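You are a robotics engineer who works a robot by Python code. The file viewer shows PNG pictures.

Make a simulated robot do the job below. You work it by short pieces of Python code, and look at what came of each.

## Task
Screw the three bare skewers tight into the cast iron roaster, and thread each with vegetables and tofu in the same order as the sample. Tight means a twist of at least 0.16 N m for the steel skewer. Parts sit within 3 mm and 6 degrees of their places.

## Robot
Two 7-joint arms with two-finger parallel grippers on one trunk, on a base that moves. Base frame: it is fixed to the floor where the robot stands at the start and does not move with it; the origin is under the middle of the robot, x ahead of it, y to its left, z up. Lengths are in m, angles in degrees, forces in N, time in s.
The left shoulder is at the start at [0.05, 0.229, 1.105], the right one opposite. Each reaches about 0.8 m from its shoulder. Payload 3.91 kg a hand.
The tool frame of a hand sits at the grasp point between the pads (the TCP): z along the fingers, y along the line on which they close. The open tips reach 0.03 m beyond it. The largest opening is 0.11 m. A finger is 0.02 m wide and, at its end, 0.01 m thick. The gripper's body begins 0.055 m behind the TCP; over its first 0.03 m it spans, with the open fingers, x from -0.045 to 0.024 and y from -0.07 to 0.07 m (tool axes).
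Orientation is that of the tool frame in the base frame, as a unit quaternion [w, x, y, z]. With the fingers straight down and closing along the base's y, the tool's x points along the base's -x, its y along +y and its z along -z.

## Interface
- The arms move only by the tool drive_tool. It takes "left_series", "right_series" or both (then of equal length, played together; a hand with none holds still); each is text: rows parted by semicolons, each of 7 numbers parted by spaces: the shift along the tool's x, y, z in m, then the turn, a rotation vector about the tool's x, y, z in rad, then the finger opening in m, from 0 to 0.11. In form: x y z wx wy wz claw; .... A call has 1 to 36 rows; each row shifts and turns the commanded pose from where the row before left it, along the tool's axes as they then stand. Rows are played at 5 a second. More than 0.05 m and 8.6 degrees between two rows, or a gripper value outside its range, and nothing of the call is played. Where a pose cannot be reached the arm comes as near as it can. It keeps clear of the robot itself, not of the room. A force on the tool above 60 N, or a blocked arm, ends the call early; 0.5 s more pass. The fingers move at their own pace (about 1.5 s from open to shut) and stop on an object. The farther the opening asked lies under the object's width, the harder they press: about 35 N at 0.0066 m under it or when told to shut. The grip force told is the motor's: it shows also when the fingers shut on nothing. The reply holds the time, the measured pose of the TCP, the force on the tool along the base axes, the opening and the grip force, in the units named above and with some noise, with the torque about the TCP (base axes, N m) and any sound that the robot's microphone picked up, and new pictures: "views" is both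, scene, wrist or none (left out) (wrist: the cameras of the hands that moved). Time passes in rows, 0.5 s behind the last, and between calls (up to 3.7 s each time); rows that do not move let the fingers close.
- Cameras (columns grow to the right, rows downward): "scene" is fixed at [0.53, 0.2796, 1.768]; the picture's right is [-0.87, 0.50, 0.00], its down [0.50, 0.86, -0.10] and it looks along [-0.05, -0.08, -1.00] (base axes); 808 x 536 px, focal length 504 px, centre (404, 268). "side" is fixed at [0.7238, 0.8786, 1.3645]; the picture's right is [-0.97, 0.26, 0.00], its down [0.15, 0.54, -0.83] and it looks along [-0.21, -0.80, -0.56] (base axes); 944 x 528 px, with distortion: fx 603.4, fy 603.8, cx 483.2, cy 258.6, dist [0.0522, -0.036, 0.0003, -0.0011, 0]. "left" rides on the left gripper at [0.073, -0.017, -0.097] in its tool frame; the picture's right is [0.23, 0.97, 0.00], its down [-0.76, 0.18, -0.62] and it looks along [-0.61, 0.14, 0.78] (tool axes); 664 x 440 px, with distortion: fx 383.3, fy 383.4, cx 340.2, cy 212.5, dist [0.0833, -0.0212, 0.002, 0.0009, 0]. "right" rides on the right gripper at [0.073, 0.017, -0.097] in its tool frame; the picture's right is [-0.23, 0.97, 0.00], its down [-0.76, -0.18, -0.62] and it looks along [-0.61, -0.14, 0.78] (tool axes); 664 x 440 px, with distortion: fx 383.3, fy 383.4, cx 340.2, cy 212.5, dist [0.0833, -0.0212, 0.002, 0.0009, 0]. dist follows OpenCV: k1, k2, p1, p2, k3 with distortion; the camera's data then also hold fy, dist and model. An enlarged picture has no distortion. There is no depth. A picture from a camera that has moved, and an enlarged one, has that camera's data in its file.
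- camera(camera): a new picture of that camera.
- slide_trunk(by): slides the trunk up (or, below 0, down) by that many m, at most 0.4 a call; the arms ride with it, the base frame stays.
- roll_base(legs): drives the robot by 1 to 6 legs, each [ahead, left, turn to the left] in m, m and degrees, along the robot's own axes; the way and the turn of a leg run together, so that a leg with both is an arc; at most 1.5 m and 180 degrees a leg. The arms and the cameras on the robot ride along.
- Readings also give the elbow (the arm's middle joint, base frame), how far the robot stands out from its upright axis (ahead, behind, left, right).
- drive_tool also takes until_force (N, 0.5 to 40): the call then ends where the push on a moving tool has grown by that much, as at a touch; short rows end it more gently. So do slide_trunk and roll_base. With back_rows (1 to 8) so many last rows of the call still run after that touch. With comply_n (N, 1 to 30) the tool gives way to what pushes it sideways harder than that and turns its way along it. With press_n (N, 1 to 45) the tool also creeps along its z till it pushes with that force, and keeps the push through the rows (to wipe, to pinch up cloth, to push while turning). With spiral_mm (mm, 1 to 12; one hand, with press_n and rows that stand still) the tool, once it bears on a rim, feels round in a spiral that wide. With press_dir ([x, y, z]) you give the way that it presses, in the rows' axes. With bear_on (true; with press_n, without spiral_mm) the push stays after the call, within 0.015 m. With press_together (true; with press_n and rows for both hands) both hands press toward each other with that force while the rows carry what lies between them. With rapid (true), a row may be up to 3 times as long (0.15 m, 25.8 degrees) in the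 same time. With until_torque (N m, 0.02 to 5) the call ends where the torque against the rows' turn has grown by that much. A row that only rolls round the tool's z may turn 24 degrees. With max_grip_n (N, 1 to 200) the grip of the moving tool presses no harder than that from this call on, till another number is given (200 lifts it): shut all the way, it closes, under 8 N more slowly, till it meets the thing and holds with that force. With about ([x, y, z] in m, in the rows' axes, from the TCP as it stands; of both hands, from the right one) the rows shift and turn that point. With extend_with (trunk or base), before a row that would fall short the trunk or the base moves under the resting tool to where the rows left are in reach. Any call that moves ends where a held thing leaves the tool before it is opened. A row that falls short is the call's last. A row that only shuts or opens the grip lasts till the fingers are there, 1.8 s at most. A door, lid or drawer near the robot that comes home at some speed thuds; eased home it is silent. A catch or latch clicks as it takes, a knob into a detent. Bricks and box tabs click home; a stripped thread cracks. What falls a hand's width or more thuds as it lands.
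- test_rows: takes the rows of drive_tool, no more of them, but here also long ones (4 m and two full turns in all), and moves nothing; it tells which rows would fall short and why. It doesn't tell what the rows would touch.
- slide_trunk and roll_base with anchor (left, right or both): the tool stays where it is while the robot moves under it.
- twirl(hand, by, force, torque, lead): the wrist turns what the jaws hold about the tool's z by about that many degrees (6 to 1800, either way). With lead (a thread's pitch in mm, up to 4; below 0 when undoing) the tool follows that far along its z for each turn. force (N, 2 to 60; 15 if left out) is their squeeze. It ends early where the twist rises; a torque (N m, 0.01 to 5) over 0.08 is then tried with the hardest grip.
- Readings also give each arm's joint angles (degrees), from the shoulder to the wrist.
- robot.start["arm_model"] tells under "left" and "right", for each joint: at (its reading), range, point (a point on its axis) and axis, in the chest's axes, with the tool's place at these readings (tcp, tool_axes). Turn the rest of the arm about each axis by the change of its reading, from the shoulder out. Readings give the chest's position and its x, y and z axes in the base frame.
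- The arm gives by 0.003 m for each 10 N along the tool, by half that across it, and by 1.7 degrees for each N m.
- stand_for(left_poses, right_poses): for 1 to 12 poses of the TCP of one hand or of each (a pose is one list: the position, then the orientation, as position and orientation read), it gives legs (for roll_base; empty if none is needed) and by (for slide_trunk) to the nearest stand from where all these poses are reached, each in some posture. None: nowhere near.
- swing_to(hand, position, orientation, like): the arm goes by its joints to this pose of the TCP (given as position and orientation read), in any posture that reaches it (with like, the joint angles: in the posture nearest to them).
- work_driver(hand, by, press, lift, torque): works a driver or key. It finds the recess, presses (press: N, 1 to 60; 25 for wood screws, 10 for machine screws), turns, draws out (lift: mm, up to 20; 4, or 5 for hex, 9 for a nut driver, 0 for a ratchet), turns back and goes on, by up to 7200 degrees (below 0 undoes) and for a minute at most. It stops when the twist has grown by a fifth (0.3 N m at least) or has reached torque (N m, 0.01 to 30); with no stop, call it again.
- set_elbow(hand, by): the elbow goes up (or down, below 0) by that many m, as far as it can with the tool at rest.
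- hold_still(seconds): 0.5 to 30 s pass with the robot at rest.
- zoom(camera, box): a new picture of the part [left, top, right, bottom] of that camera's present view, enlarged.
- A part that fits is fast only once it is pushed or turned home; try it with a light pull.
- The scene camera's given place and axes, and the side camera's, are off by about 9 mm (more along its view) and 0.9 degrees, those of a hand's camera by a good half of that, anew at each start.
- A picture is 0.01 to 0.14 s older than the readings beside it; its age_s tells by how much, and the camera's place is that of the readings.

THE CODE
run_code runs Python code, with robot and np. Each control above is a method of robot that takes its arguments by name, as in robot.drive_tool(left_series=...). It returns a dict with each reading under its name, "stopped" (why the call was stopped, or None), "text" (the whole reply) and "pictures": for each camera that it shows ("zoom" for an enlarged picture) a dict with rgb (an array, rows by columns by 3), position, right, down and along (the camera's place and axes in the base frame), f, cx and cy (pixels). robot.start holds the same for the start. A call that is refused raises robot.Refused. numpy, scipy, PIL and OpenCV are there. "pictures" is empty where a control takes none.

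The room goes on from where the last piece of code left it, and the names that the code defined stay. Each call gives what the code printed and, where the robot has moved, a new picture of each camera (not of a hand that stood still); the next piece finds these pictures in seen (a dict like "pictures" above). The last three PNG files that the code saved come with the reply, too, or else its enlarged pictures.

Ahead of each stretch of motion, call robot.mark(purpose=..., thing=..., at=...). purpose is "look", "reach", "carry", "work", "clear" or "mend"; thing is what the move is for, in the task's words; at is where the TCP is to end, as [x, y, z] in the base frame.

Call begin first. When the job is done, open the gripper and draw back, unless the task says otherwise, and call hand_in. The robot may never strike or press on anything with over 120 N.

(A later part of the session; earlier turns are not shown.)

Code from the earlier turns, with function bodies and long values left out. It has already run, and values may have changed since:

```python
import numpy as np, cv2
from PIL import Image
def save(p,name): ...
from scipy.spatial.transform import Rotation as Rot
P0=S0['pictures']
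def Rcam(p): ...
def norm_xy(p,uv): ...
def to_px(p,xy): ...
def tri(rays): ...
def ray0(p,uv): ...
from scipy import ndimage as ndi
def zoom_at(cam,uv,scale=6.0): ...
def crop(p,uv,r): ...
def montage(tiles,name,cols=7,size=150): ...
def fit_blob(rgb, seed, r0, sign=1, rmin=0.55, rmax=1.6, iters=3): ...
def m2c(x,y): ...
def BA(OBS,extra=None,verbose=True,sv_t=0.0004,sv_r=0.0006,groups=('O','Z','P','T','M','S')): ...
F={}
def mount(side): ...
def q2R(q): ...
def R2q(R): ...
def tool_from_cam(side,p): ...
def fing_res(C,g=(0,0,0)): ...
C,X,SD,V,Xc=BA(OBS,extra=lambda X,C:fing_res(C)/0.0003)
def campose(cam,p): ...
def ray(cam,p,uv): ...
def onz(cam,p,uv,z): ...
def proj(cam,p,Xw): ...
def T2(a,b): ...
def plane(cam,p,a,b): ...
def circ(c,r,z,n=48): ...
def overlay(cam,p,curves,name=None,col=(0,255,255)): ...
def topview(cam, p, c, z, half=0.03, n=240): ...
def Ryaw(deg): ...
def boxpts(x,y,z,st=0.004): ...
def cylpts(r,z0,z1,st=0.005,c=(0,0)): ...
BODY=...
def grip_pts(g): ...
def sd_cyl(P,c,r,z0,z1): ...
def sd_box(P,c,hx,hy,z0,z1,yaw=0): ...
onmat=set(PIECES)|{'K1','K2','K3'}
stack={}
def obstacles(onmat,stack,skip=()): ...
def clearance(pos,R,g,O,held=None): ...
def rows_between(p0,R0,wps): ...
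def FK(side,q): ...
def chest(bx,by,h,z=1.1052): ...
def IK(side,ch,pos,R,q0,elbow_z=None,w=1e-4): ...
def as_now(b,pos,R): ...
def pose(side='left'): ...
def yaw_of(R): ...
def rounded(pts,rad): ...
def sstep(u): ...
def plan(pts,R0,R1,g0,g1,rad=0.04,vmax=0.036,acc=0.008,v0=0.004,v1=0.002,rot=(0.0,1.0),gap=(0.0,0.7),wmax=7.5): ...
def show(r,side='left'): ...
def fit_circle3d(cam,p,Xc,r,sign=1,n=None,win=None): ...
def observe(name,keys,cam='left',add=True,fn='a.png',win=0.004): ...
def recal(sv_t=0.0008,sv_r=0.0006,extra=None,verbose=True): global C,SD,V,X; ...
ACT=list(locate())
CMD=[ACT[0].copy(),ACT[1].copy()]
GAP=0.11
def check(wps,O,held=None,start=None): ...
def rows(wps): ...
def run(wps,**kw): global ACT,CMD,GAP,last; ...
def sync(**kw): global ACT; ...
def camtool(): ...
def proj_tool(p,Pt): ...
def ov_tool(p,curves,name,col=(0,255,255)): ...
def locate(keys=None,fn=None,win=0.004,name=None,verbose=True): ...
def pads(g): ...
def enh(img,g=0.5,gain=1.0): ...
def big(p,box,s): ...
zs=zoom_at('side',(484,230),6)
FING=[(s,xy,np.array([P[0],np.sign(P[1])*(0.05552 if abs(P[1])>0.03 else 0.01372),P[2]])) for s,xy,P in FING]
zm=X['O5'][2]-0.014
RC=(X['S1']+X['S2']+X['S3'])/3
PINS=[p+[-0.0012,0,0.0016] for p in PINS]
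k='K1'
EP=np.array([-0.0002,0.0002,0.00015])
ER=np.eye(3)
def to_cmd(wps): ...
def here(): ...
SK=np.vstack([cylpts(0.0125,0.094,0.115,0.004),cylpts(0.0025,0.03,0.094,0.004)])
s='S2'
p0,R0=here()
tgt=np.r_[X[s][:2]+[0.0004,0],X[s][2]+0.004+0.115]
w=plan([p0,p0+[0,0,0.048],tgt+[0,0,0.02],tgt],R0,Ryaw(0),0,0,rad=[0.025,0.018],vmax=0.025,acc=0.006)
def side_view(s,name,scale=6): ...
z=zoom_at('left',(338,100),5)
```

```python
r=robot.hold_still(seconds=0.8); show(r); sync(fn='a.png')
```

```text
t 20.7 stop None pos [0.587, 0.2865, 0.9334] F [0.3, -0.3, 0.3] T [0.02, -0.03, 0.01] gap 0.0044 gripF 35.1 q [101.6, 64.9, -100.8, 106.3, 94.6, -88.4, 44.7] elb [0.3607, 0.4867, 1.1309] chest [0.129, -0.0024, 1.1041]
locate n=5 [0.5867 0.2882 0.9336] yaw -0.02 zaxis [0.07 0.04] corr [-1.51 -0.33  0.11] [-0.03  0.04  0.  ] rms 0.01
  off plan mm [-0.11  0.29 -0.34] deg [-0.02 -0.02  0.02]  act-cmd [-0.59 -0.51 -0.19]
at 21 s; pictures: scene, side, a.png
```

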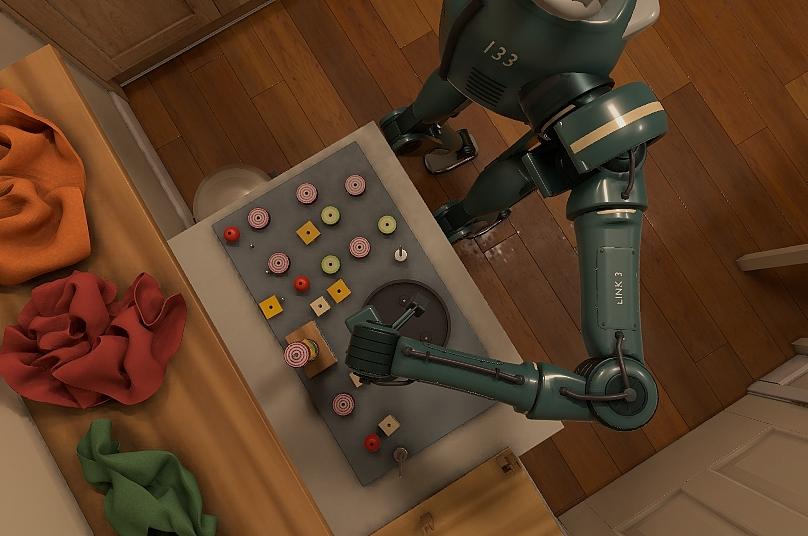

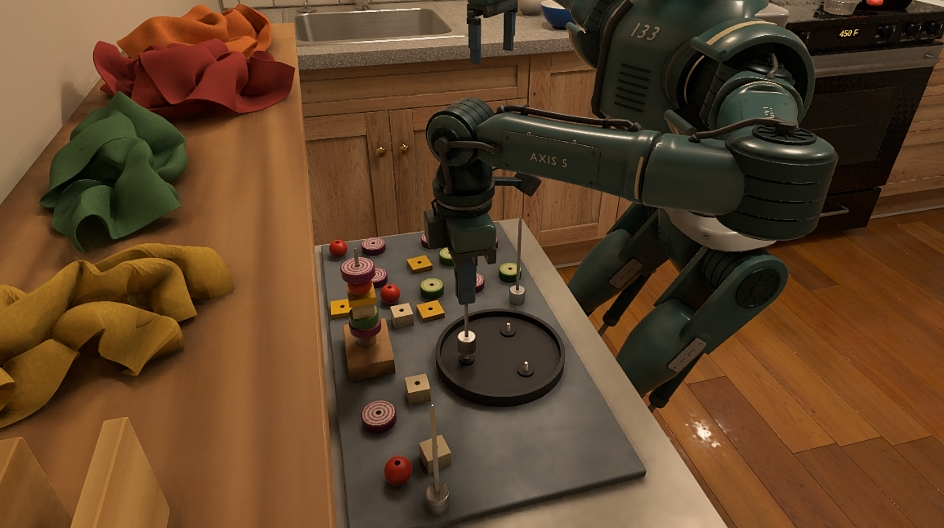

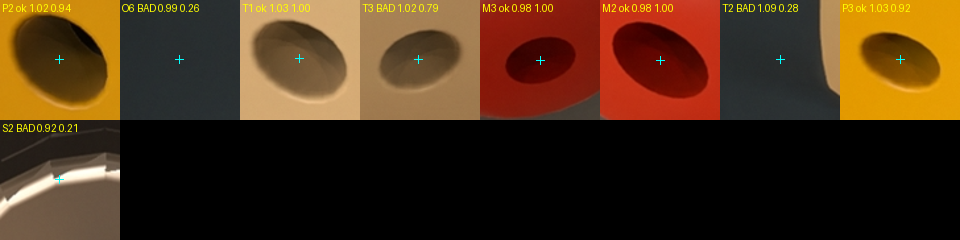

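```python
EP=np.array([-0.0004,-0.0004,0.0])
p0,R0=here(); xy=X[s][:2]+[0.0002,0]
w=[(np.r_[xy,p0[2]-0.002*i],Ryaw(0),0.0) for i in range(1,9)]
robot.mark(purpose='carry',thing='first skewer onto its stud',at=[float(v) for v in w[-1][0]])
run(w,until_force=3); print(last['text']); sync(fn='a.png'); z=side_view(s,'b.png'); print('collar bottom over boss',ACT[0][2]-0.115-(X[s][2]-0.012))
```

```text
t 22.9 stop stopped in row 8 (left hand): the force on the tool changed by as much as was asked; the commanded pose now lies on the row's line, as far along as the tool got pos [0.5871, 0.2879, 0.921] F [-0.3, -0.5, 0.2] T [0.01, 0.02, 0.0] gap 0.0044 gripF 35.1 q [100.1, 65.0, -101.2, 106.3, 93.5, -86.9, 44.7] elb [0.3581, 0.484, 1.1259] chest [0.1289, -0.0024, 1.1041]
time_s: 22.9
left_position: [0.5871, 0.2879, 0.921]
left_orientation: [0.0, -0.001, 1.0, 0.0]
left_contact_force: [-0.3, -0.5, 0.2]
left_wrist_torque: [0.01, 0.02, 0.0]
left_finger_gap: 0.0044
left_finger_force: 35.1
left_joint angles: [100.1, 65.0, -101.2, 106.3, 93.5, -86.9, 44.7]
left_elbow: [0.3581, 0.484, 1.1259]
right_position: [0.3782, -0.3195, 1.0588]
right_orientation: [0.0, 0.413, 0.911, 0.0]
right_contact_force: [-0.7, 0.3, 0.0]
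right_wrist_torque: [-0.02, -0.02, -0.02]
right_finger_gap: 0.1101
right_finger_force: 0.0
right_joint angles: [118.4, 80.1, -84.9, 134.4, -62.2, 109.5, -75.6]
right_elbow: [0.2052, -0.5391, 1.1391]
left joints allow a turn about the tool's z of: [210.0, -120.0]
trunk travel left (down, up): [-0.324, 0.179]
robot x, y, heading: [0.1286, -0.0033, -4.0]
stands out: [0.485, 0.295, 0.567, 0.593]
chest position: [0.1289, -0.0024, 1.1041]
chest axes: [[0.9977, -0.0677, 0.0], [0.0677, 0.9977, 0.0], [0.0, 0.0, 1.0]]
stops so far: 1
stopped in row 8 (left hand): the force on the tool changed by as much as was asked; the commanded pose now lies on the row's line, as far along as the tool got
locate n=6 [0.587  0.2887 0.9209] yaw -0.03 zaxis [0.01 0.02] corr [-0.24 -0.54 -0.98] [-0.06  0.01  0.01] rms 0.02
  off plan mm [-0.25 -0.63 -1.01] deg [-0.06  0.01  0.01]  act-cmd [-0.25 -0.63 -1.01]
collar bottom over boss 0.0029860591683613658
at 23 s; pictures: scene, left, side, a.png, b.png
```

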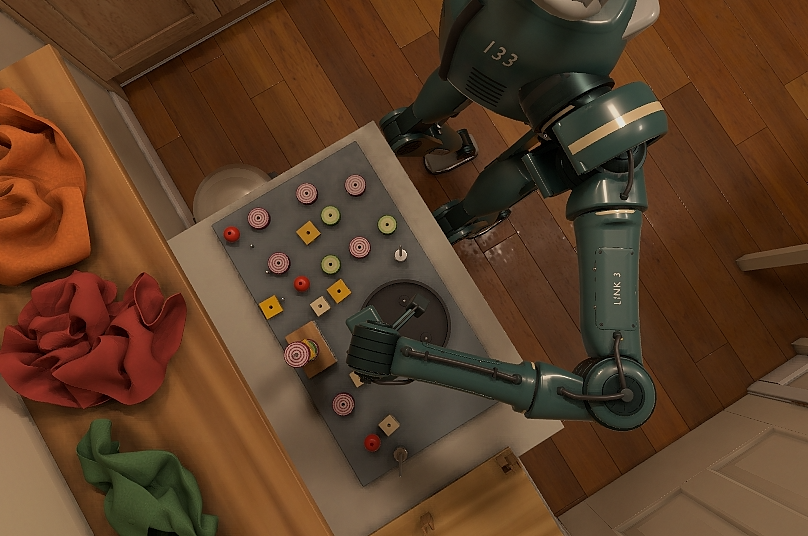

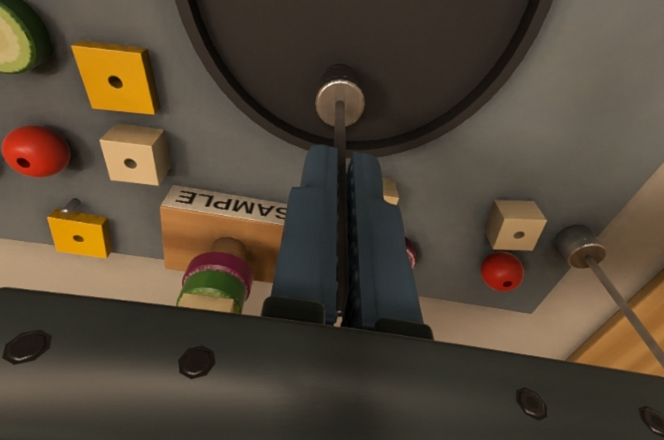

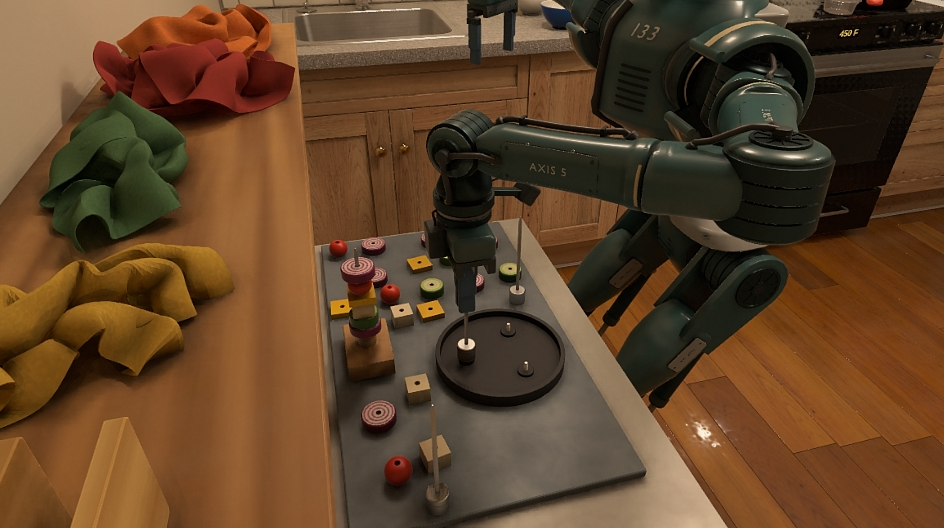

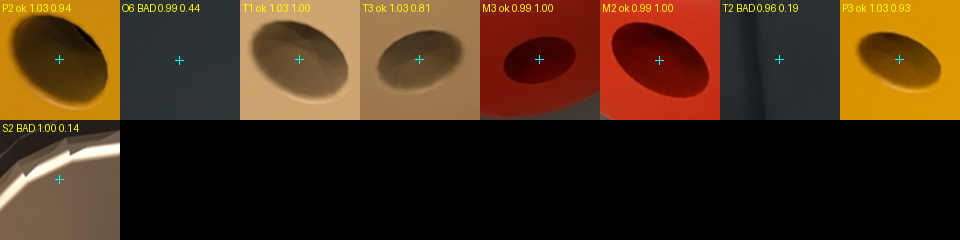

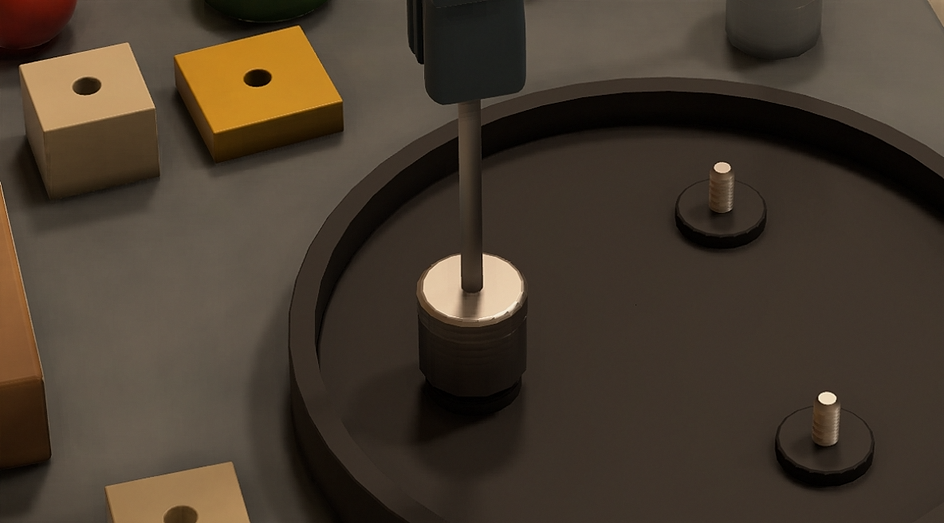

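```python
robot.mark(purpose='work',thing='screw the first skewer tight',at=[float(X[s][0]),float(X[s][1]),0.918])
r=robot.twirl(hand='left',by=1500,force=25,torque=0.22,lead=1.0); last=r; show(r); print(r['text'])
sync(fn='a.png'); z=side_view(s,'b.png')
```

```text
t 93.0 stop None pos [0.5864, 0.2889, 0.9189] F [-0.1, -0.1, -0.2] T [-0.05, 0.01, 0.02] gap 0.011 gripF 0.0 q [53.7, 57.0, -42.0, 106.7, 75.2, -110.5, -62.2] elb [0.3666, 0.4626, 1.0096] chest [0.1289, -0.0024, 1.1039]
time_s: 93.0
left_position: [0.5864, 0.2889, 0.9189]
left_orientation: [-0.004, 0.792, 0.61, 0.004]
left_contact_force: [-0.1, -0.1, -0.2]
left_mean force: [0.08, 0.34, -0.2]
left_wrist_torque: [-0.05, 0.01, 0.02]
left_finger_gap: 0.011
left_finger_force: 0.0
left_joint angles: [53.7, 57.0, -42.0, 106.7, 75.2, -110.5, -62.2]
left_elbow: [0.3666, 0.4626, 1.0096]
right_position: [0.3782, -0.3195, 1.0589]
right_orientation: [0.0, 0.413, 0.911, 0.0]
right_contact_force: [-0.1, 0.6, -0.6]
right_mean force: [-0.3, 0.1, -0.01]
right_wrist_torque: [-0.03, 0.02, 0.02]
right_finger_gap: 0.1101
right_finger_force: 0.1
right_joint angles: [118.5, 80.1, -84.9, 134.4, -62.2, 109.5, -75.6]
right_elbow: [0.2052, -0.5391, 1.1391]
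trunk travel left (down, up): [-0.324, 0.179]
robot x, y, heading: [0.1286, -0.0033, -4.0]
stands out: [0.496, 0.295, 0.555, 0.593]
chest position: [0.1289, -0.0024, 1.1039]
chest axes: [[0.9977, -0.0677, 0.0], [0.0677, 0.9977, 0.0], [0.0, 0.0, 1.0]]
stops so far: 1
fingers rolled: 1184.0
strokes: 9
locate n=6 [0.5866 0.2883 0.9187] yaw -104.87 zaxis [0.12 0.44] corr [-0.82 -0.9   0.15] [0.   0.   0.01] rms 0.01
  off plan mm [-0.42 -0.43 -2.26] deg [   0.41    0.35 -104.84]  act-cmd [-0.68 -1.05 -3.28]
at 93 s; pictures: scene, left, side, a.png, b.png
```

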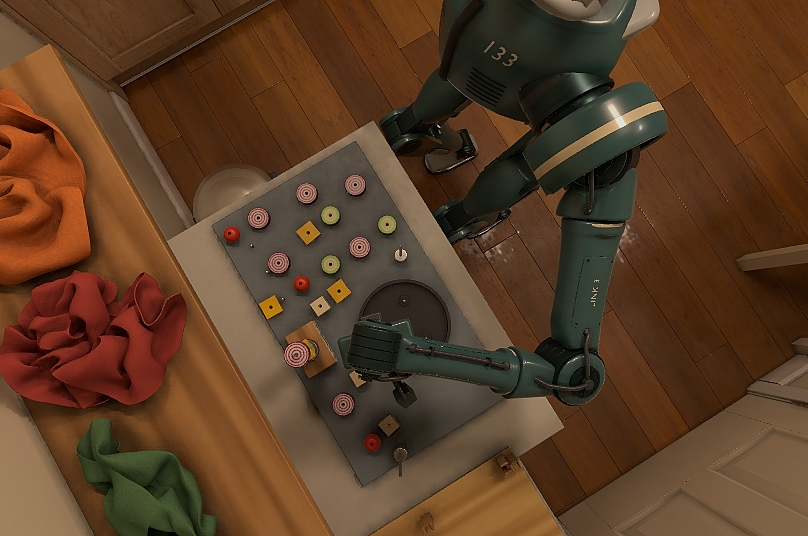

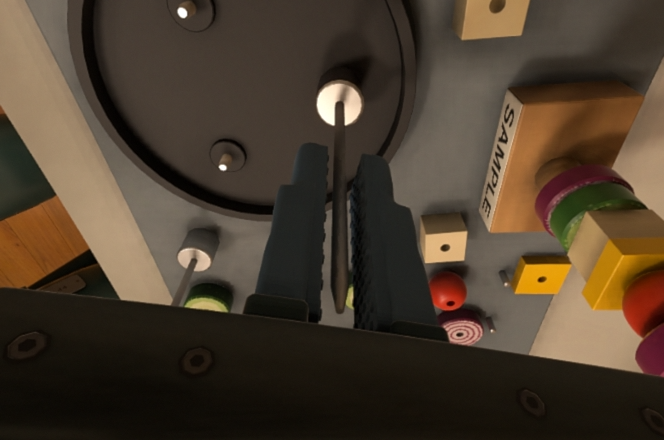

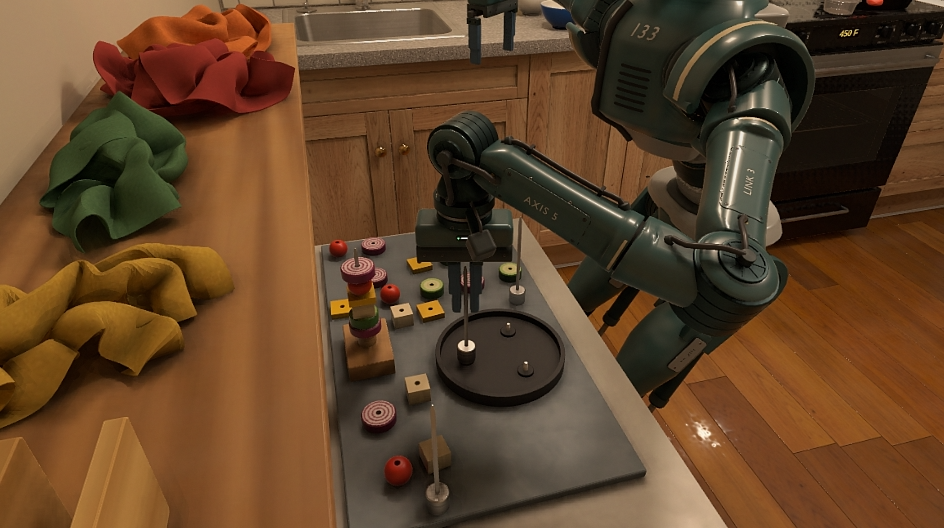

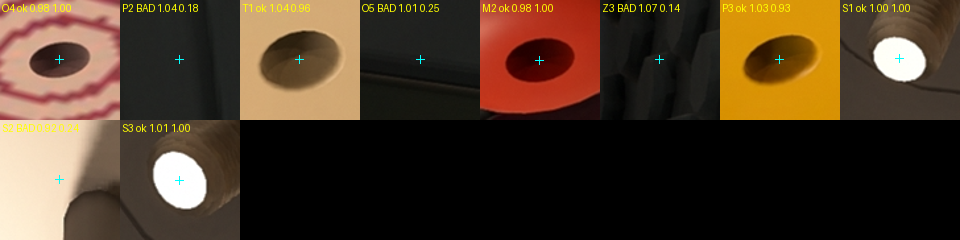

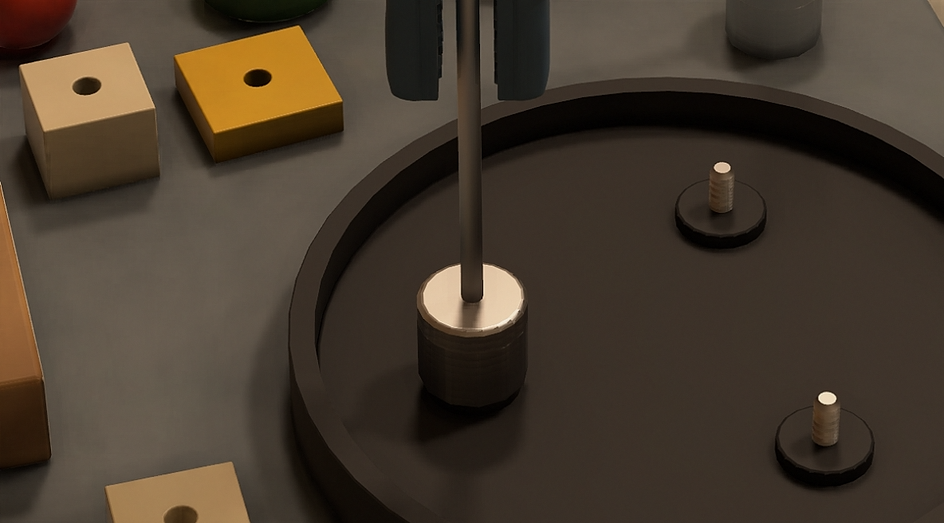

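```python
def topcentre(s,h,cam='side'):
    uv=proj(cam,P0[cam],np.r_[X[s][:2],h])[0]; return zoom_at(cam,uv,6)
# boss height from S1,S3 in side camera
for k in('S1','S3'):
    z=topcentre(k,X[k][2]-0.012); im=[]
    for dh in (0.011,0.012,0.013):
        zz=dict(z); zz['rgb']=enh(z['rgb'],0.5,1.5); o=overlay('side',zz,[circ(X[k],0.011,X[k][2]-dh)[::1],circ(X[k],0.003,X[k][2]-dh)]); q=proj('side',z,X[k]-[0,0,0.012])[0].astype(int); im.append(cv2.resize(o[q[1]-60:q[1]+60,q[0]-60:q[0]+60],None,fx=3,fy=3,interpolation=cv2.INTER_CUBIC))
    Image.fromarray(np.hstack(im)).save('a.png' if k=='S1' else 'b.png')
zl=zoom_at('left',(339,305),6); zl['rgb']=enh(zl['rgb'],.6,1.2)
ov_tool(zl,[(circ(X[s],0.001,h)-ACT[0])@ACT[1] for h in (0.953,0.955)],'c.png')
```

```text
at 93 s; pictures: a.png, b.png, c.png
```

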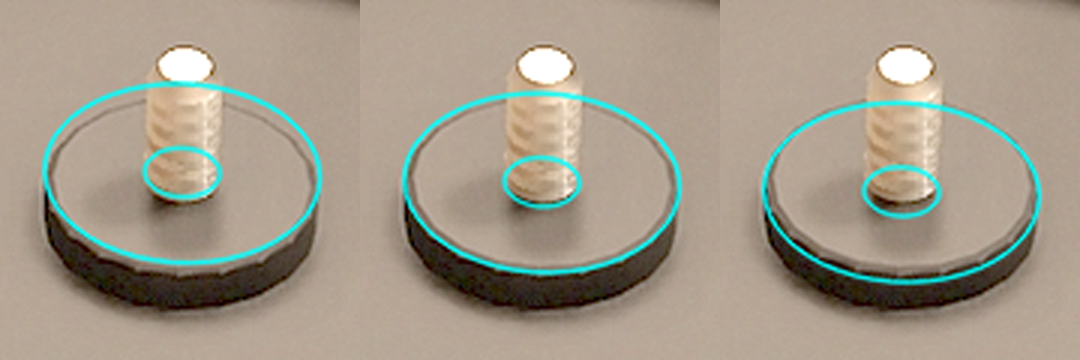

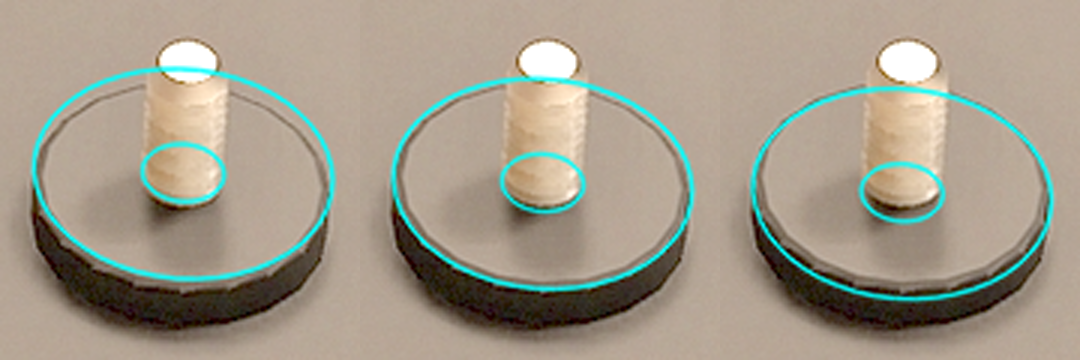

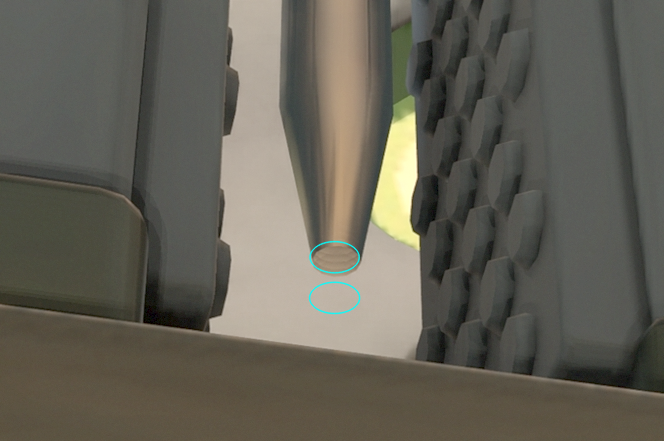

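```python
def turn(deg,step=4,torque=0.2,lead=1.0,close=True,**kw):
    n=int(round(deg/step)); rws=(['0 0 0 0 0 0 0'] if close else [])+['0 0 %.6f 0 0 %.5f 0'%(lead*1e-3*step/360,np.radians(step))]*n
    global last
    r=robot.drive_tool(left_series='; '.join(rws),until_torque=torque,**kw); last=r; show(r); return r
r=turn(80,4,0.2); sync(fn='a.png'); z=side_view(s,'b.png')
```

```text
t 98.6 stop None pos [0.5861, 0.2875, 0.919] F [-0.1, -0.1, 0.0] T [-0.08, 0.0, 0.09] gap 0.0044 gripF 35.2 q [61.3, 61.0, -52.7, 106.8, 79.9, -104.7, -140.9] elb [0.362, 0.4749, 1.035] chest [0.1293, -0.0024, 1.1039]
locate n=3 [0.5866 0.2884 0.9188] yaw 175.94 zaxis [0.26 0.17] corr [-0.45 -0.13 -0.31] [ 0.17 -0.02  0.63] rms 0.02
  off plan mm [0.01 0.12 0.14] deg [ 4.00e-02  3.00e-01 -7.92e+01]  act-cmd [-0.67 -0.93 -3.13]
at 99 s; pictures: scene, left, side, a.png, b.png
```

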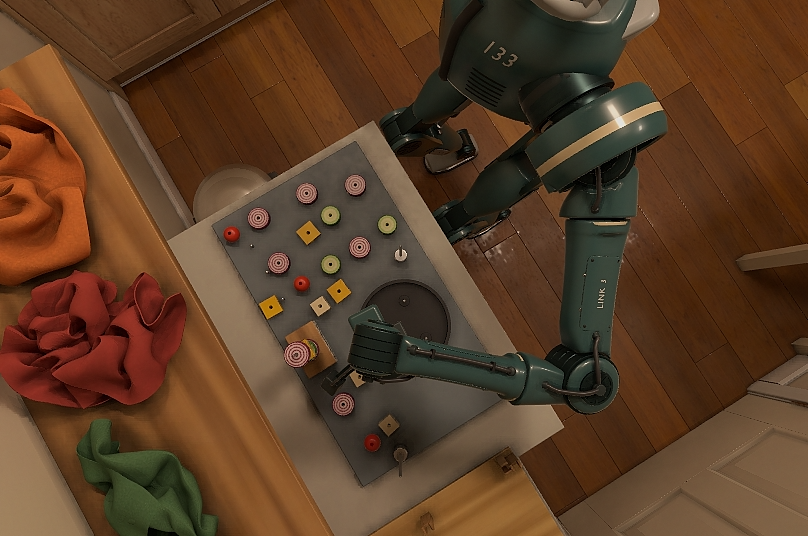

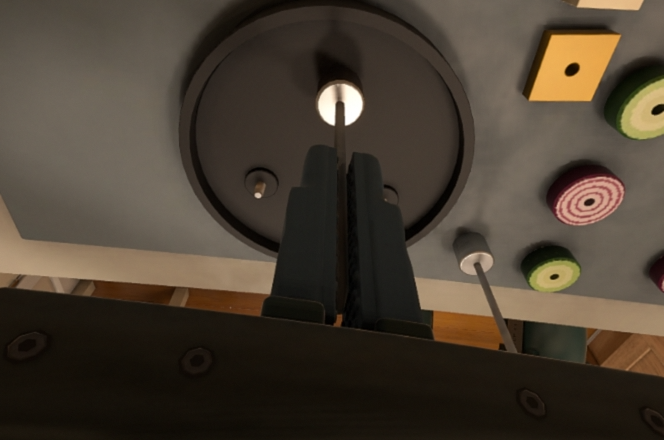

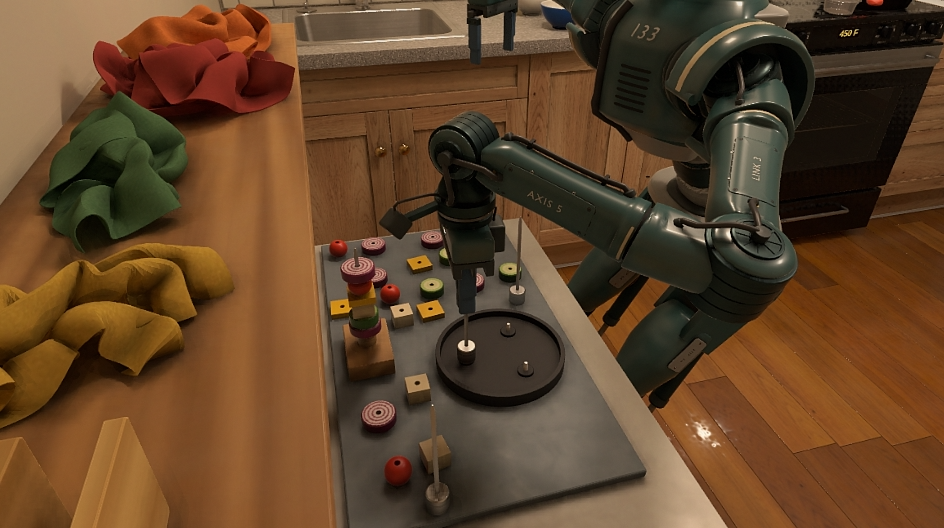

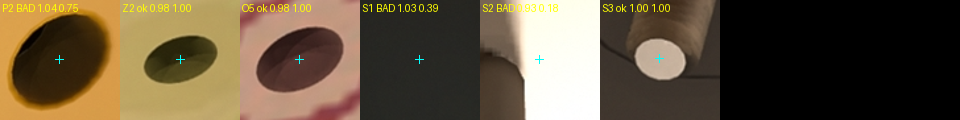

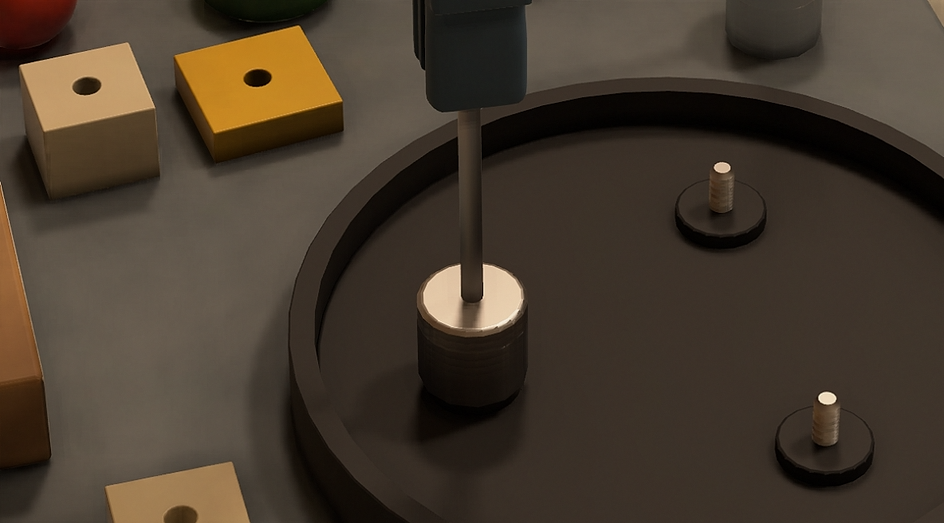

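```python
import os,glob
fs=sorted(glob.glob('*_zoom.png'),key=lambda f:int(f.split('_')[0]))
cand=[f for f in fs[-60:] if Image.open(f).size==(944,523)]; print(cand)
ims=[np.array(Image.open(f).convert('RGB')) for f in cand]
same=[(f,i) for f,i in zip(cand,ims) if np.abs(i[150:250,670:780].astype(int)-z['rgb'][150:250,670:780]).mean()<4]; print([f for f,i in same])
Image.fromarray(np.hstack([cv2.resize(enh(i[240:425,405:540],0.55,1.2),None,fx=3.2,fy=3.2,interpolation=cv2.INTER_CUBIC) for f,i in same[-3:]])).save('a.png')
zl=zoom_at('left',(339,100),6); zl['rgb']=enh(zl['rgb'],.6,1.); save(zl,'b.png')
```

```text
[]
[]
Traceback (most recent call last):
  File "code35", line 7, in <module>
    Image.fromarray(np.hstack([cv2.resize(enh(i[240:425,405:540],0.55,1.2),None,fx=3.2,fy=3.2,interpolation=cv2.INTER_CUBIC) for f,i in same[-3:]])).save('a.png')
                    ~~~~~~~~~^^^^^^^^^^^^^^^^^^^^^^^^^^^^^^^^^^^^^^^^^^^^^^^^^^^^^^^^^^^^^^^^^^^^^^^^^^^^^^^^^^^^^^^^^^^^^^^^^^^^^^^^^^^^^^^^^^^^^^
ValueError: need at least one array to concatenate
at 99 s; pictures: none, as the robot has not moved
```

```python
print(os.getcwd()); L=sorted(os.listdir('.')); print(len(L),L[:10],L[-30:])
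zl=zoom_at('left',(339,100),6); zl['rgb']=enh(zl['rgb'],.6,1.); save(zl,'b.png')
Image.fromarray(cv2.resize(enh(z['rgb'][240:425,405:540],0.55,1.2),None,fx=4,fy=4,interpolation=cv2.INTER_CUBIC)).save('a.png')
```

```text
/workdir/runs/start0
10 ['.link', '.mark', '.new', '.shown', 'a.png', 'b.png', 'c.png', 'now.json', 'pics', 'printed.txt'] ['.link', '.mark', '.new', '.shown', 'a.png', 'b.png', 'c.png', 'now.json', 'pics', 'printed.txt']
at 99 s; pictures: b.png, a.png
```

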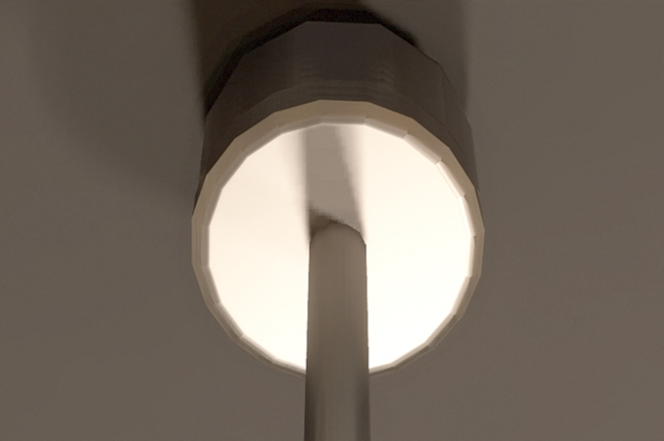

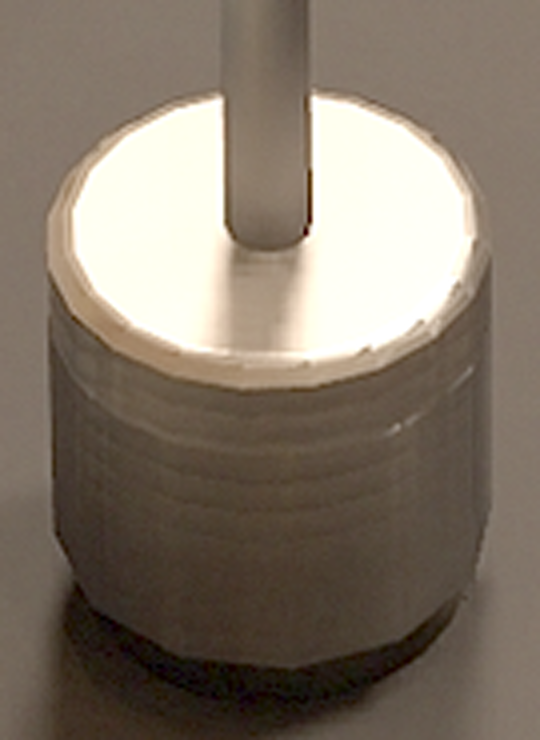

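```python
fs=sorted(glob.glob('pics/*_zoom.png'),key=lambda f:int(os.path.basename(f).split('_')[0])); print(len(fs))
cand=[f for f in fs[-80:] if Image.open(f).size==(944,523)]
ims=[np.array(Image.open(f).convert('RGB')) for f in cand]
same=[(f,i) for f,i in zip(cand,ims) if np.abs(i[150:250,670:780].astype(int)-z['rgb'][150:250,670:780]).mean()<4]; print([f for f,i in same])
Image.fromarray(np.hstack([cv2.resize(enh(i[240:425,405:540],0.55,1.2),None,fx=3.2,fy=3.2,interpolation=cv2.INTER_CUBIC) for f,i in same[-3:]])).save('a.png')
for f,i in same:
    m=(i[150:360,410:540].astype(int).sum(2)>640); print(f,ndi.center_of_mass(ndi.binary_fill_holes(m)))
```

```text
308
['pics/363_zoom.png', 'pics/392_zoom.png', 'pics/407_zoom.png', 'pics/421_zoom.png']
pics/363_zoom.png (np.float64(103.84328358208955), np.float64(83.44029850746269))
pics/392_zoom.png (np.float64(154.6904761904762), np.float64(83.62698412698413))
pics/407_zoom.png (np.float64(159.90419161676647), np.float64(80.25748502994011))
pics/421_zoom.png (np.float64(160.39333333333335), np.float64(81.72))
at 99 s; pictures: a.png
```

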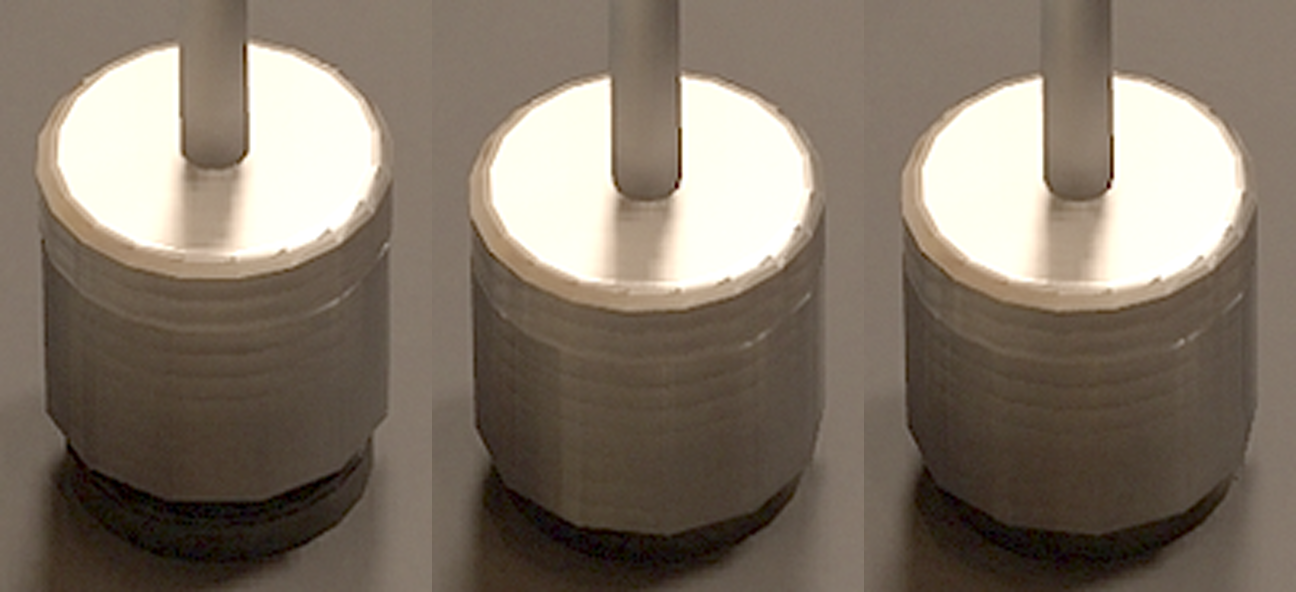

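```python
zr=zoom_at('side',(490,355),5); zr['rgb']=enh(zr['rgb'],.55,1.2)
overlay('side',zr,[circ(RC,0.079,0.811,90),circ(RC,0.086,0.811,90),circ(RC,0.079,0.799,90),circ(RC,0.086,zm,90)],'a.png')
def sd_ring(P,c,r0,r1,z0,z1):
    d=np.c_[np.abs(np.hypot(P[:,0]-c[0],P[:,1]-c[1])-(r0+r1)/2)-(r1-r0)/2,np.abs(P[:,2]-(z0+z1)/2)-(z1-z0)/2]
    return np.linalg.norm(np.maximum(d,0),axis=1)+np.minimum(d.max(1),0)
def obst_fine(s):
    O=obstacles(onmat,{**stack,s:[]}); O.pop('roaster'); O.pop(s+'p')
    O['rim']=(sd_ring,(RC,0.079,0.087,zm,0.812)); O['floor']=(sd_cyl,(RC,0.087,zm,0.7995)); O['mat']=(sd_box,((0.6,0.25),0.25,0.4,0.7,zm))
    O['collar']=(sd_cyl,(X[s],0.0125,zm,0.824)); return O
def slant(s,az,th,down=True,zg=0.818,along=0.02):
    a=np.radians(az); t=np.radians(th); u=np.array([np.cos(a),np.sin(a),0]); zt=-(u*np.sin(t)+np.array([0,0,np.cos(t)]))
    xt=(u*np.cos(t)-np.array([0,0,np.sin(t)]))*(1 if down else -1); R=np.array([xt,np.cross(zt,xt),zt]).T
    return np.r_[X[s][:2],zg]-along*zt,R
CH=chest(0.1289,-0.0024,-3.88,1.104)
for ss,st in [('S2',{}),('S1',{'S2':[]}),('S3',{'S1':[],'S2':[]})]:
    sv=dict(stack); stack.update(st); om=set(onmat)
    if ss!='S2': onmat.discard('K2')
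    for down,th in [(True,40),(False,47)]:
        for az in (190,170,150,130,110):
            p,R=slant(ss,az,th,down); q,e,pts=IK('left',CH,p,R,np.array([90,60,-90,110,90,-80,20 if down else -140.]),elbow_z=1.1)
            print(ss,down,az,[(round(d,3),k) for d,k in clearance(p,R,0.034,obst_fine(ss)) if k not in('collar',)][:4],q.round(0),round(e,3))
    stack.clear(); stack.update(sv); onmat.update(om)
```

```text
S2 True 190 [(0.004, 'floor'), (0.01, 'S2'), (0.01, 'rim'), (0.013, 'mat')] [  88.   74. -116.  131.   27.  -64.   92.] 0.0
S2 True 170 [(0.004, 'floor'), (0.01, 'S2'), (0.01, 'rim'), (0.013, 'mat')] [  82.   83. -110.  128.   33.  -45.   65.] 0.0
S2 True 150 [(0.004, 'floor'), (0.007, 'rim'), (0.01, 'S2'), (0.013, 'mat')] [  80.   87. -105.  122.   60.  -30.   23.] 0.0
S2 True 130 [(0.004, 'rim'), (0.004, 'floor'), (0.01, 'S2'), (0.013, 'mat')] [  81.   86. -104.  113.  101.  -32.  -31.] 0.0
S2 True 110 [(0.004, 'rim'), (0.004, 'floor'), (0.01, 'S2'), (0.013, 'mat')] [  82.   81. -104.  102.  123.  -45.  -67.] 0.0
S2 False 190 [(0.004, 'floor'), (0.011, 'rim'), (0.012, 'S2'), (0.013, 'mat')] [  88.   73. -122.  132.   14.  -66.  -79.] 0.0
S2 False 170 [(0.004, 'floor'), (0.011, 'rim'), (0.012, 'S2'), (0.013, 'mat')] [  79.   84. -111.  130.   17.  -41. -104.] 0.0
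S2 False 150 [(0.004, 'floor'), (0.007, 'rim'), (0.012, 'S2'), (0.013, 'mat')] [  76.   89. -106.  122.   48.  -21. -149.] 0.0
S2 False 130 [(0.004, 'floor'), (0.005, 'rim'), (0.012, 'S2'), (0.013, 'mat')] [ 112.   81. -147.  118.   63.  -11. -172.] 0.031
S2 False 110 [(0.004, 'rim'), (0.004, 'floor'), (0.012, 'S2'), (0.013, 'mat')] [ 103.   80. -132.  100.  -36.   40.  -85.] 0.0
S1 True 190 [(0.004, 'floor'), (0.005, 'rim'), (0.01, 'S1'), (0.013, 'mat')] [  89.   70. -125.  144.   18.  -77.  105.] 0.0
S1 True 170 [(0.004, 'rim'), (0.004, 'floor'), (0.01, 'S1'), (0.013, 'mat')] [  79.   84. -114.  143.   19.  -55.   78.] 0.0
S1 True 150 [(0.004, 'floor'), (0.005, 'rim'), (0.01, 'S1'), (0.013, 'mat')] [  74.   92. -106.  138.   37.  -35.   43.] 0.0
S1 True 130 [(0.004, 'rim'), (0.004, 'floor'), (0.01, 'S1'), (0.013, 'mat')] [  76.   93. -104.  130.   79.  -28.  -11.] 0.0
S1 True 110 [(0.004, 'rim'), (0.004, 'floor'), (0.01, 'S1'), (0.013, 'mat')] [  77.   89. -103.  120.  110.  -38.  -54.] 0.0
S1 False 190 [(0.004, 'floor'), (0.005, 'rim'), (0.012, 'S1'), (0.013, 'mat')] [  90.   67. -133.  144.    6.  -81.  -67.] 0.005
S1 False 170 [(0.004, 'rim'), (0.004, 'floor'), (0.012, 'S1'), (0.013, 'mat')] [  76.   85. -117.  144.    2.  -53.  -93.] 0.0
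S1 False 150 [(0.004, 'floor'), (0.004, 'rim'), (0.012, 'S1'), (0.013, 'mat')] [  75.   94. -113.  138.   19.  -27. -124.] 0.0
S1 False 130 [(0.004, 'rim'), (0.004, 'floor'), (0.012, 'S1'), (0.013, 'mat')] [ -23.  107.  -20.  129.   54.    0. -161.] 0.0
S1 False 110 [(0.004, 'floor'), (0.005, 'rim'), (0.012, 'S1'), (0.013, 'mat')] [ 105.   79. -147.  126.   49.   -8. -172.] 0.063
S3 True 190 [(0.004, 'rim'), (0.004, 'floor'), (0.01, 'S3'), (0.013, 'mat')] [  73.   92. -107.  141.   19.  -60.   88.] 0.0
S3 True 170 [(0.004, 'floor'), (0.005, 'rim'), (0.01, 'S3'), (0.013, 'mat')] [  84.  101. -116.  137.   31.  -39.   57.] 0.0
S3 True 150 [(0.004, 'floor'), (0.008, 'rim'), (0.01, 'S3'), (0.013, 'mat')] [  84.  104. -113.  129.   67.  -27.    6.] 0.0
S3 True 130 [(0.004, 'floor'), (0.01, 'S3'), (0.012, 'rim'), (0.013, 'mat')] [  86.  101. -112.  120.  106.  -33.  -45.] 0.0
S3 True 110 [(0.004, 'floor'), (0.01, 'S3'), (0.012, 'rim'), (0.013, 'mat')] [  84.   95. -108.  110.  124.  -47.  -74.] 0.0
S3 False 190 [(0.004, 'rim'), (0.004, 'floor'), (0.012, 'S3'), (0.013, 'mat')] [  70.   92. -110.  142.    4.  -61.  -83.] 0.0
S3 False 170 [(0.004, 'floor'), (0.004, 'rim'), (0.012, 'S3'), (0.013, 'mat')] [  85.  103. -123.  137.   13.  -33. -111.] 0.0
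S3 False 150 [(0.004, 'floor'), (0.007, 'rim'), (0.012, 'S3'), (0.013, 'mat')] [  77.  105. -112.  129.   63.  -15. -172.] 0.0
S3 False 130 [(0.004, 'floor'), (0.01, 'rim'), (0.012, 'S3'), (0.013, 'mat')] [ 62. 101. -95. 118. -48.  24. -70.] 0.0
S3 False 110 [(0.004, 'floor'), (0.011, 'rim'), (0.012, 'S3'), (0.013, 'mat')] [ 65.  95. -94. 107. -41.  45. -89.] 0.0
at 99 s; pictures: a.png
```

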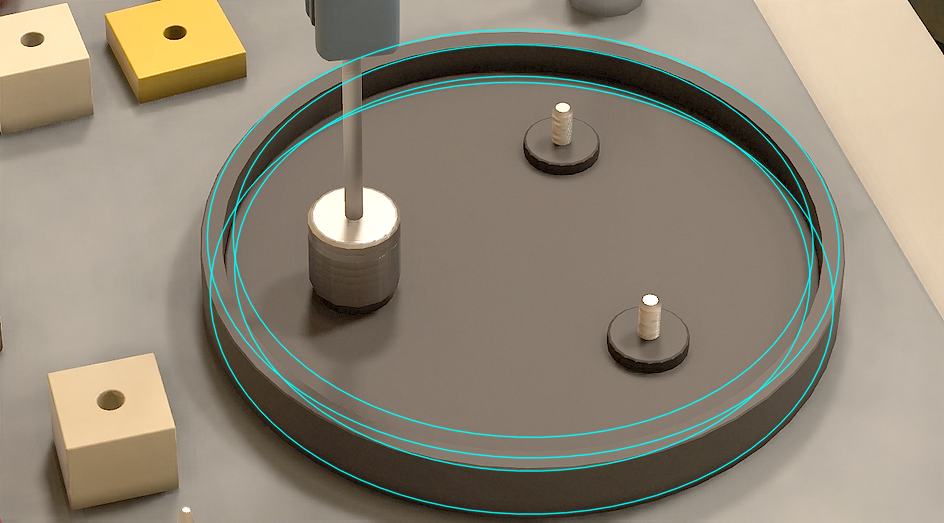

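```python
def slant_path(s,p0,R0,g0,az,th,down=False,n=16,g1=0.034,stop_short=0.0):
    tip=np.r_[X[s][:2],X[s][2]+0.138]; p1,R1=slant(s,az,th,down); p1=p1+[0,0,stop_short]
    a=R0.T@(tip-p0); b=R1.T@(tip-p1); mid=np.array([b[0]*0.62,0,-0.028]); w=Rot.from_matrix(R0.T@R1).as_rotvec(); out=[]
    for u in np.linspace(0,1,n+1)[1:]:
        t=0.75*sstep(u)+0.25*u; R=R0@Rot.from_rotvec(w*min(1,np.sin(min(t/0.9,1)*np.pi/2))).as_matrix(); tt=(1-t)**2*a+2*t*(1-t)*mid+t*t*b
        out.append((tip-R@tt,R,g0+(g1-g0)*min(1,u*2)))
    return out
p0,R0=ACT; CMD=[p0.copy(),R0.copy()]; EP=np.zeros(3)
w=[(p0,R0,0.012)]+slant_path(s,p0,R0,0.012,190,47,n=18)
O=obst_fine(s); print(check(w[1:],O))
for p,R,g in w[::2]: print(p.round(3),round(np.degrees(np.arccos(-R[2,2])),1),round(g,3),[(round(d,3),k) for d,k in clearance(p,R,g,O)[:2]], round(sd_cyl(BODY@R.T+p,*O[s][1]).min(),3))
print(robot.test_rows(left_series=rows(w))['text'])
print(max(np.degrees(np.linalg.norm(Rot.from_matrix(a[1].T@b[1]).as_rotvec())) for a,b in zip(w[:-1],w[1:])))
```

```text
[(0.0044, 'collar', 12), (0.0044, 'floor', 16), (0.0048, 'S2', 0), (0.011, 'rim', 16)]
[0.587 0.288 0.919] 0.3 0.012 [(0.003, 'S2'), (0.059, 'samplerod')] 0.02
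[0.583 0.289 0.919] 4.6 0.017 [(0.005, 'S2'), (0.064, 'collar')] 0.02
[0.576 0.289 0.916] 12.4 0.022 [(0.007, 'S2'), (0.061, 'collar')] 0.02
[0.57  0.289 0.909] 22.1 0.027 [(0.009, 'S2'), (0.053, 'collar')] 0.02
[0.566 0.288 0.896] 31.8 0.032 [(0.012, 'S2'), (0.041, 'collar')] 0.027
[0.566 0.287 0.879] 39.8 0.034 [(0.013, 'S2'), (0.026, 'collar')] 0.034
[0.569 0.286 0.863] 44.8 0.034 [(0.011, 'collar'), (0.014, 'S2')] 0.032
[0.571 0.286 0.849] 46.8 0.034 [(0.004, 'collar'), (0.014, 'S2')] 0.024
[0.572 0.286 0.838] 47.0 0.034 [(0.004, 'collar'), (0.01, 'floor')] 0.016
[0.572 0.286 0.832] 47.0 0.034 [(0.004, 'floor'), (0.005, 'collar')] 0.012
every row is in reach
5.185404700633498
at 99 s; pictures: scene, side
```

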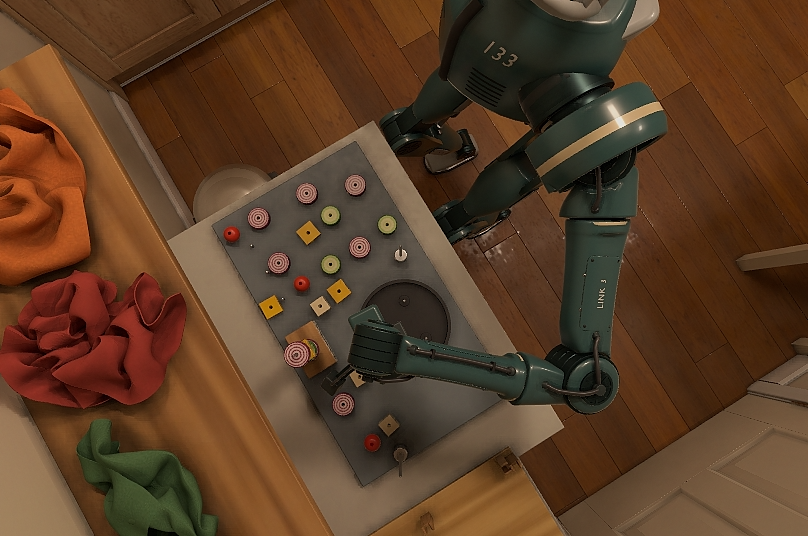

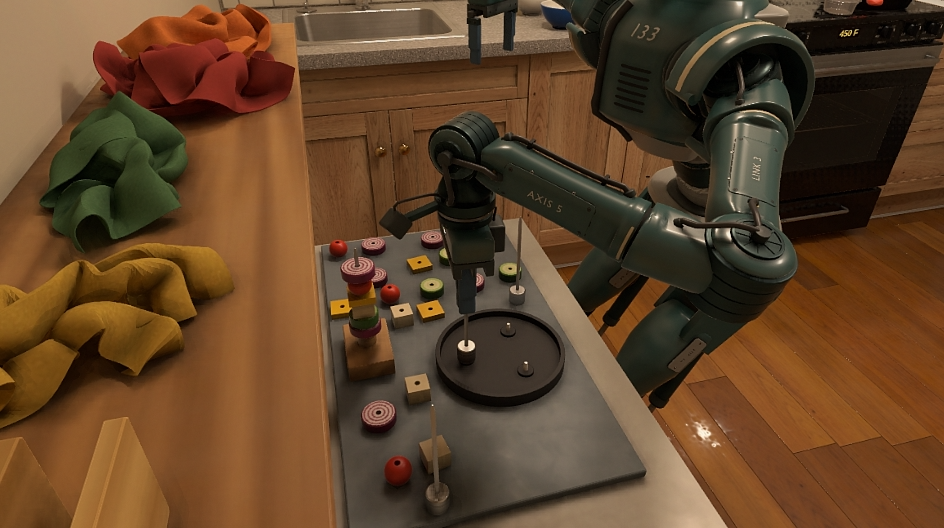

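```python
w=[(p0,R0,0.012)]+slant_path(s,p0,R0,0.012,190,47,n=17,stop_short=0.008)
robot.mark(purpose='reach',thing='collar of the first skewer, to tighten it',at=[float(v) for v in slant(s,190,47,False)[0]])
run(w,until_force=8); stack[s]=[]; sync(fn='a.png'); z=side_view(s,'b.png',3)
print(((np.r_[X[s][:2],0.818]-ACT[0])@ACT[1]*1000).round(2))
```

```text
t 103.6 stop None pos [0.5726, 0.2872, 0.8399] F [0.4, -0.6, -0.3] T [0.0, 0.01, 0.0] gap 0.0338 gripF 0.1 q [33.4, 75.0, -60.6, 133.3, 15.1, -68.8, -96.8] elb [0.2786, 0.5116, 1.0261] chest [0.1293, -0.0024, 1.1039]
locate n=2 [0.5714 0.2862 0.8393] yaw -171.08 zaxis [41.4   6.51] corr [-0.74 -0.7  -0.57] [-0.    0.03 -0.04] rms 0.01
  off plan mm [-0.86 -0.13 -0.38] deg [ 0.02  0.   -1.08]  act-cmd [-0.86 -0.13 -0.38]
[-4.98 -0.26 25.83]
at 104 s; pictures: scene, left, side, a.png, b.png
```

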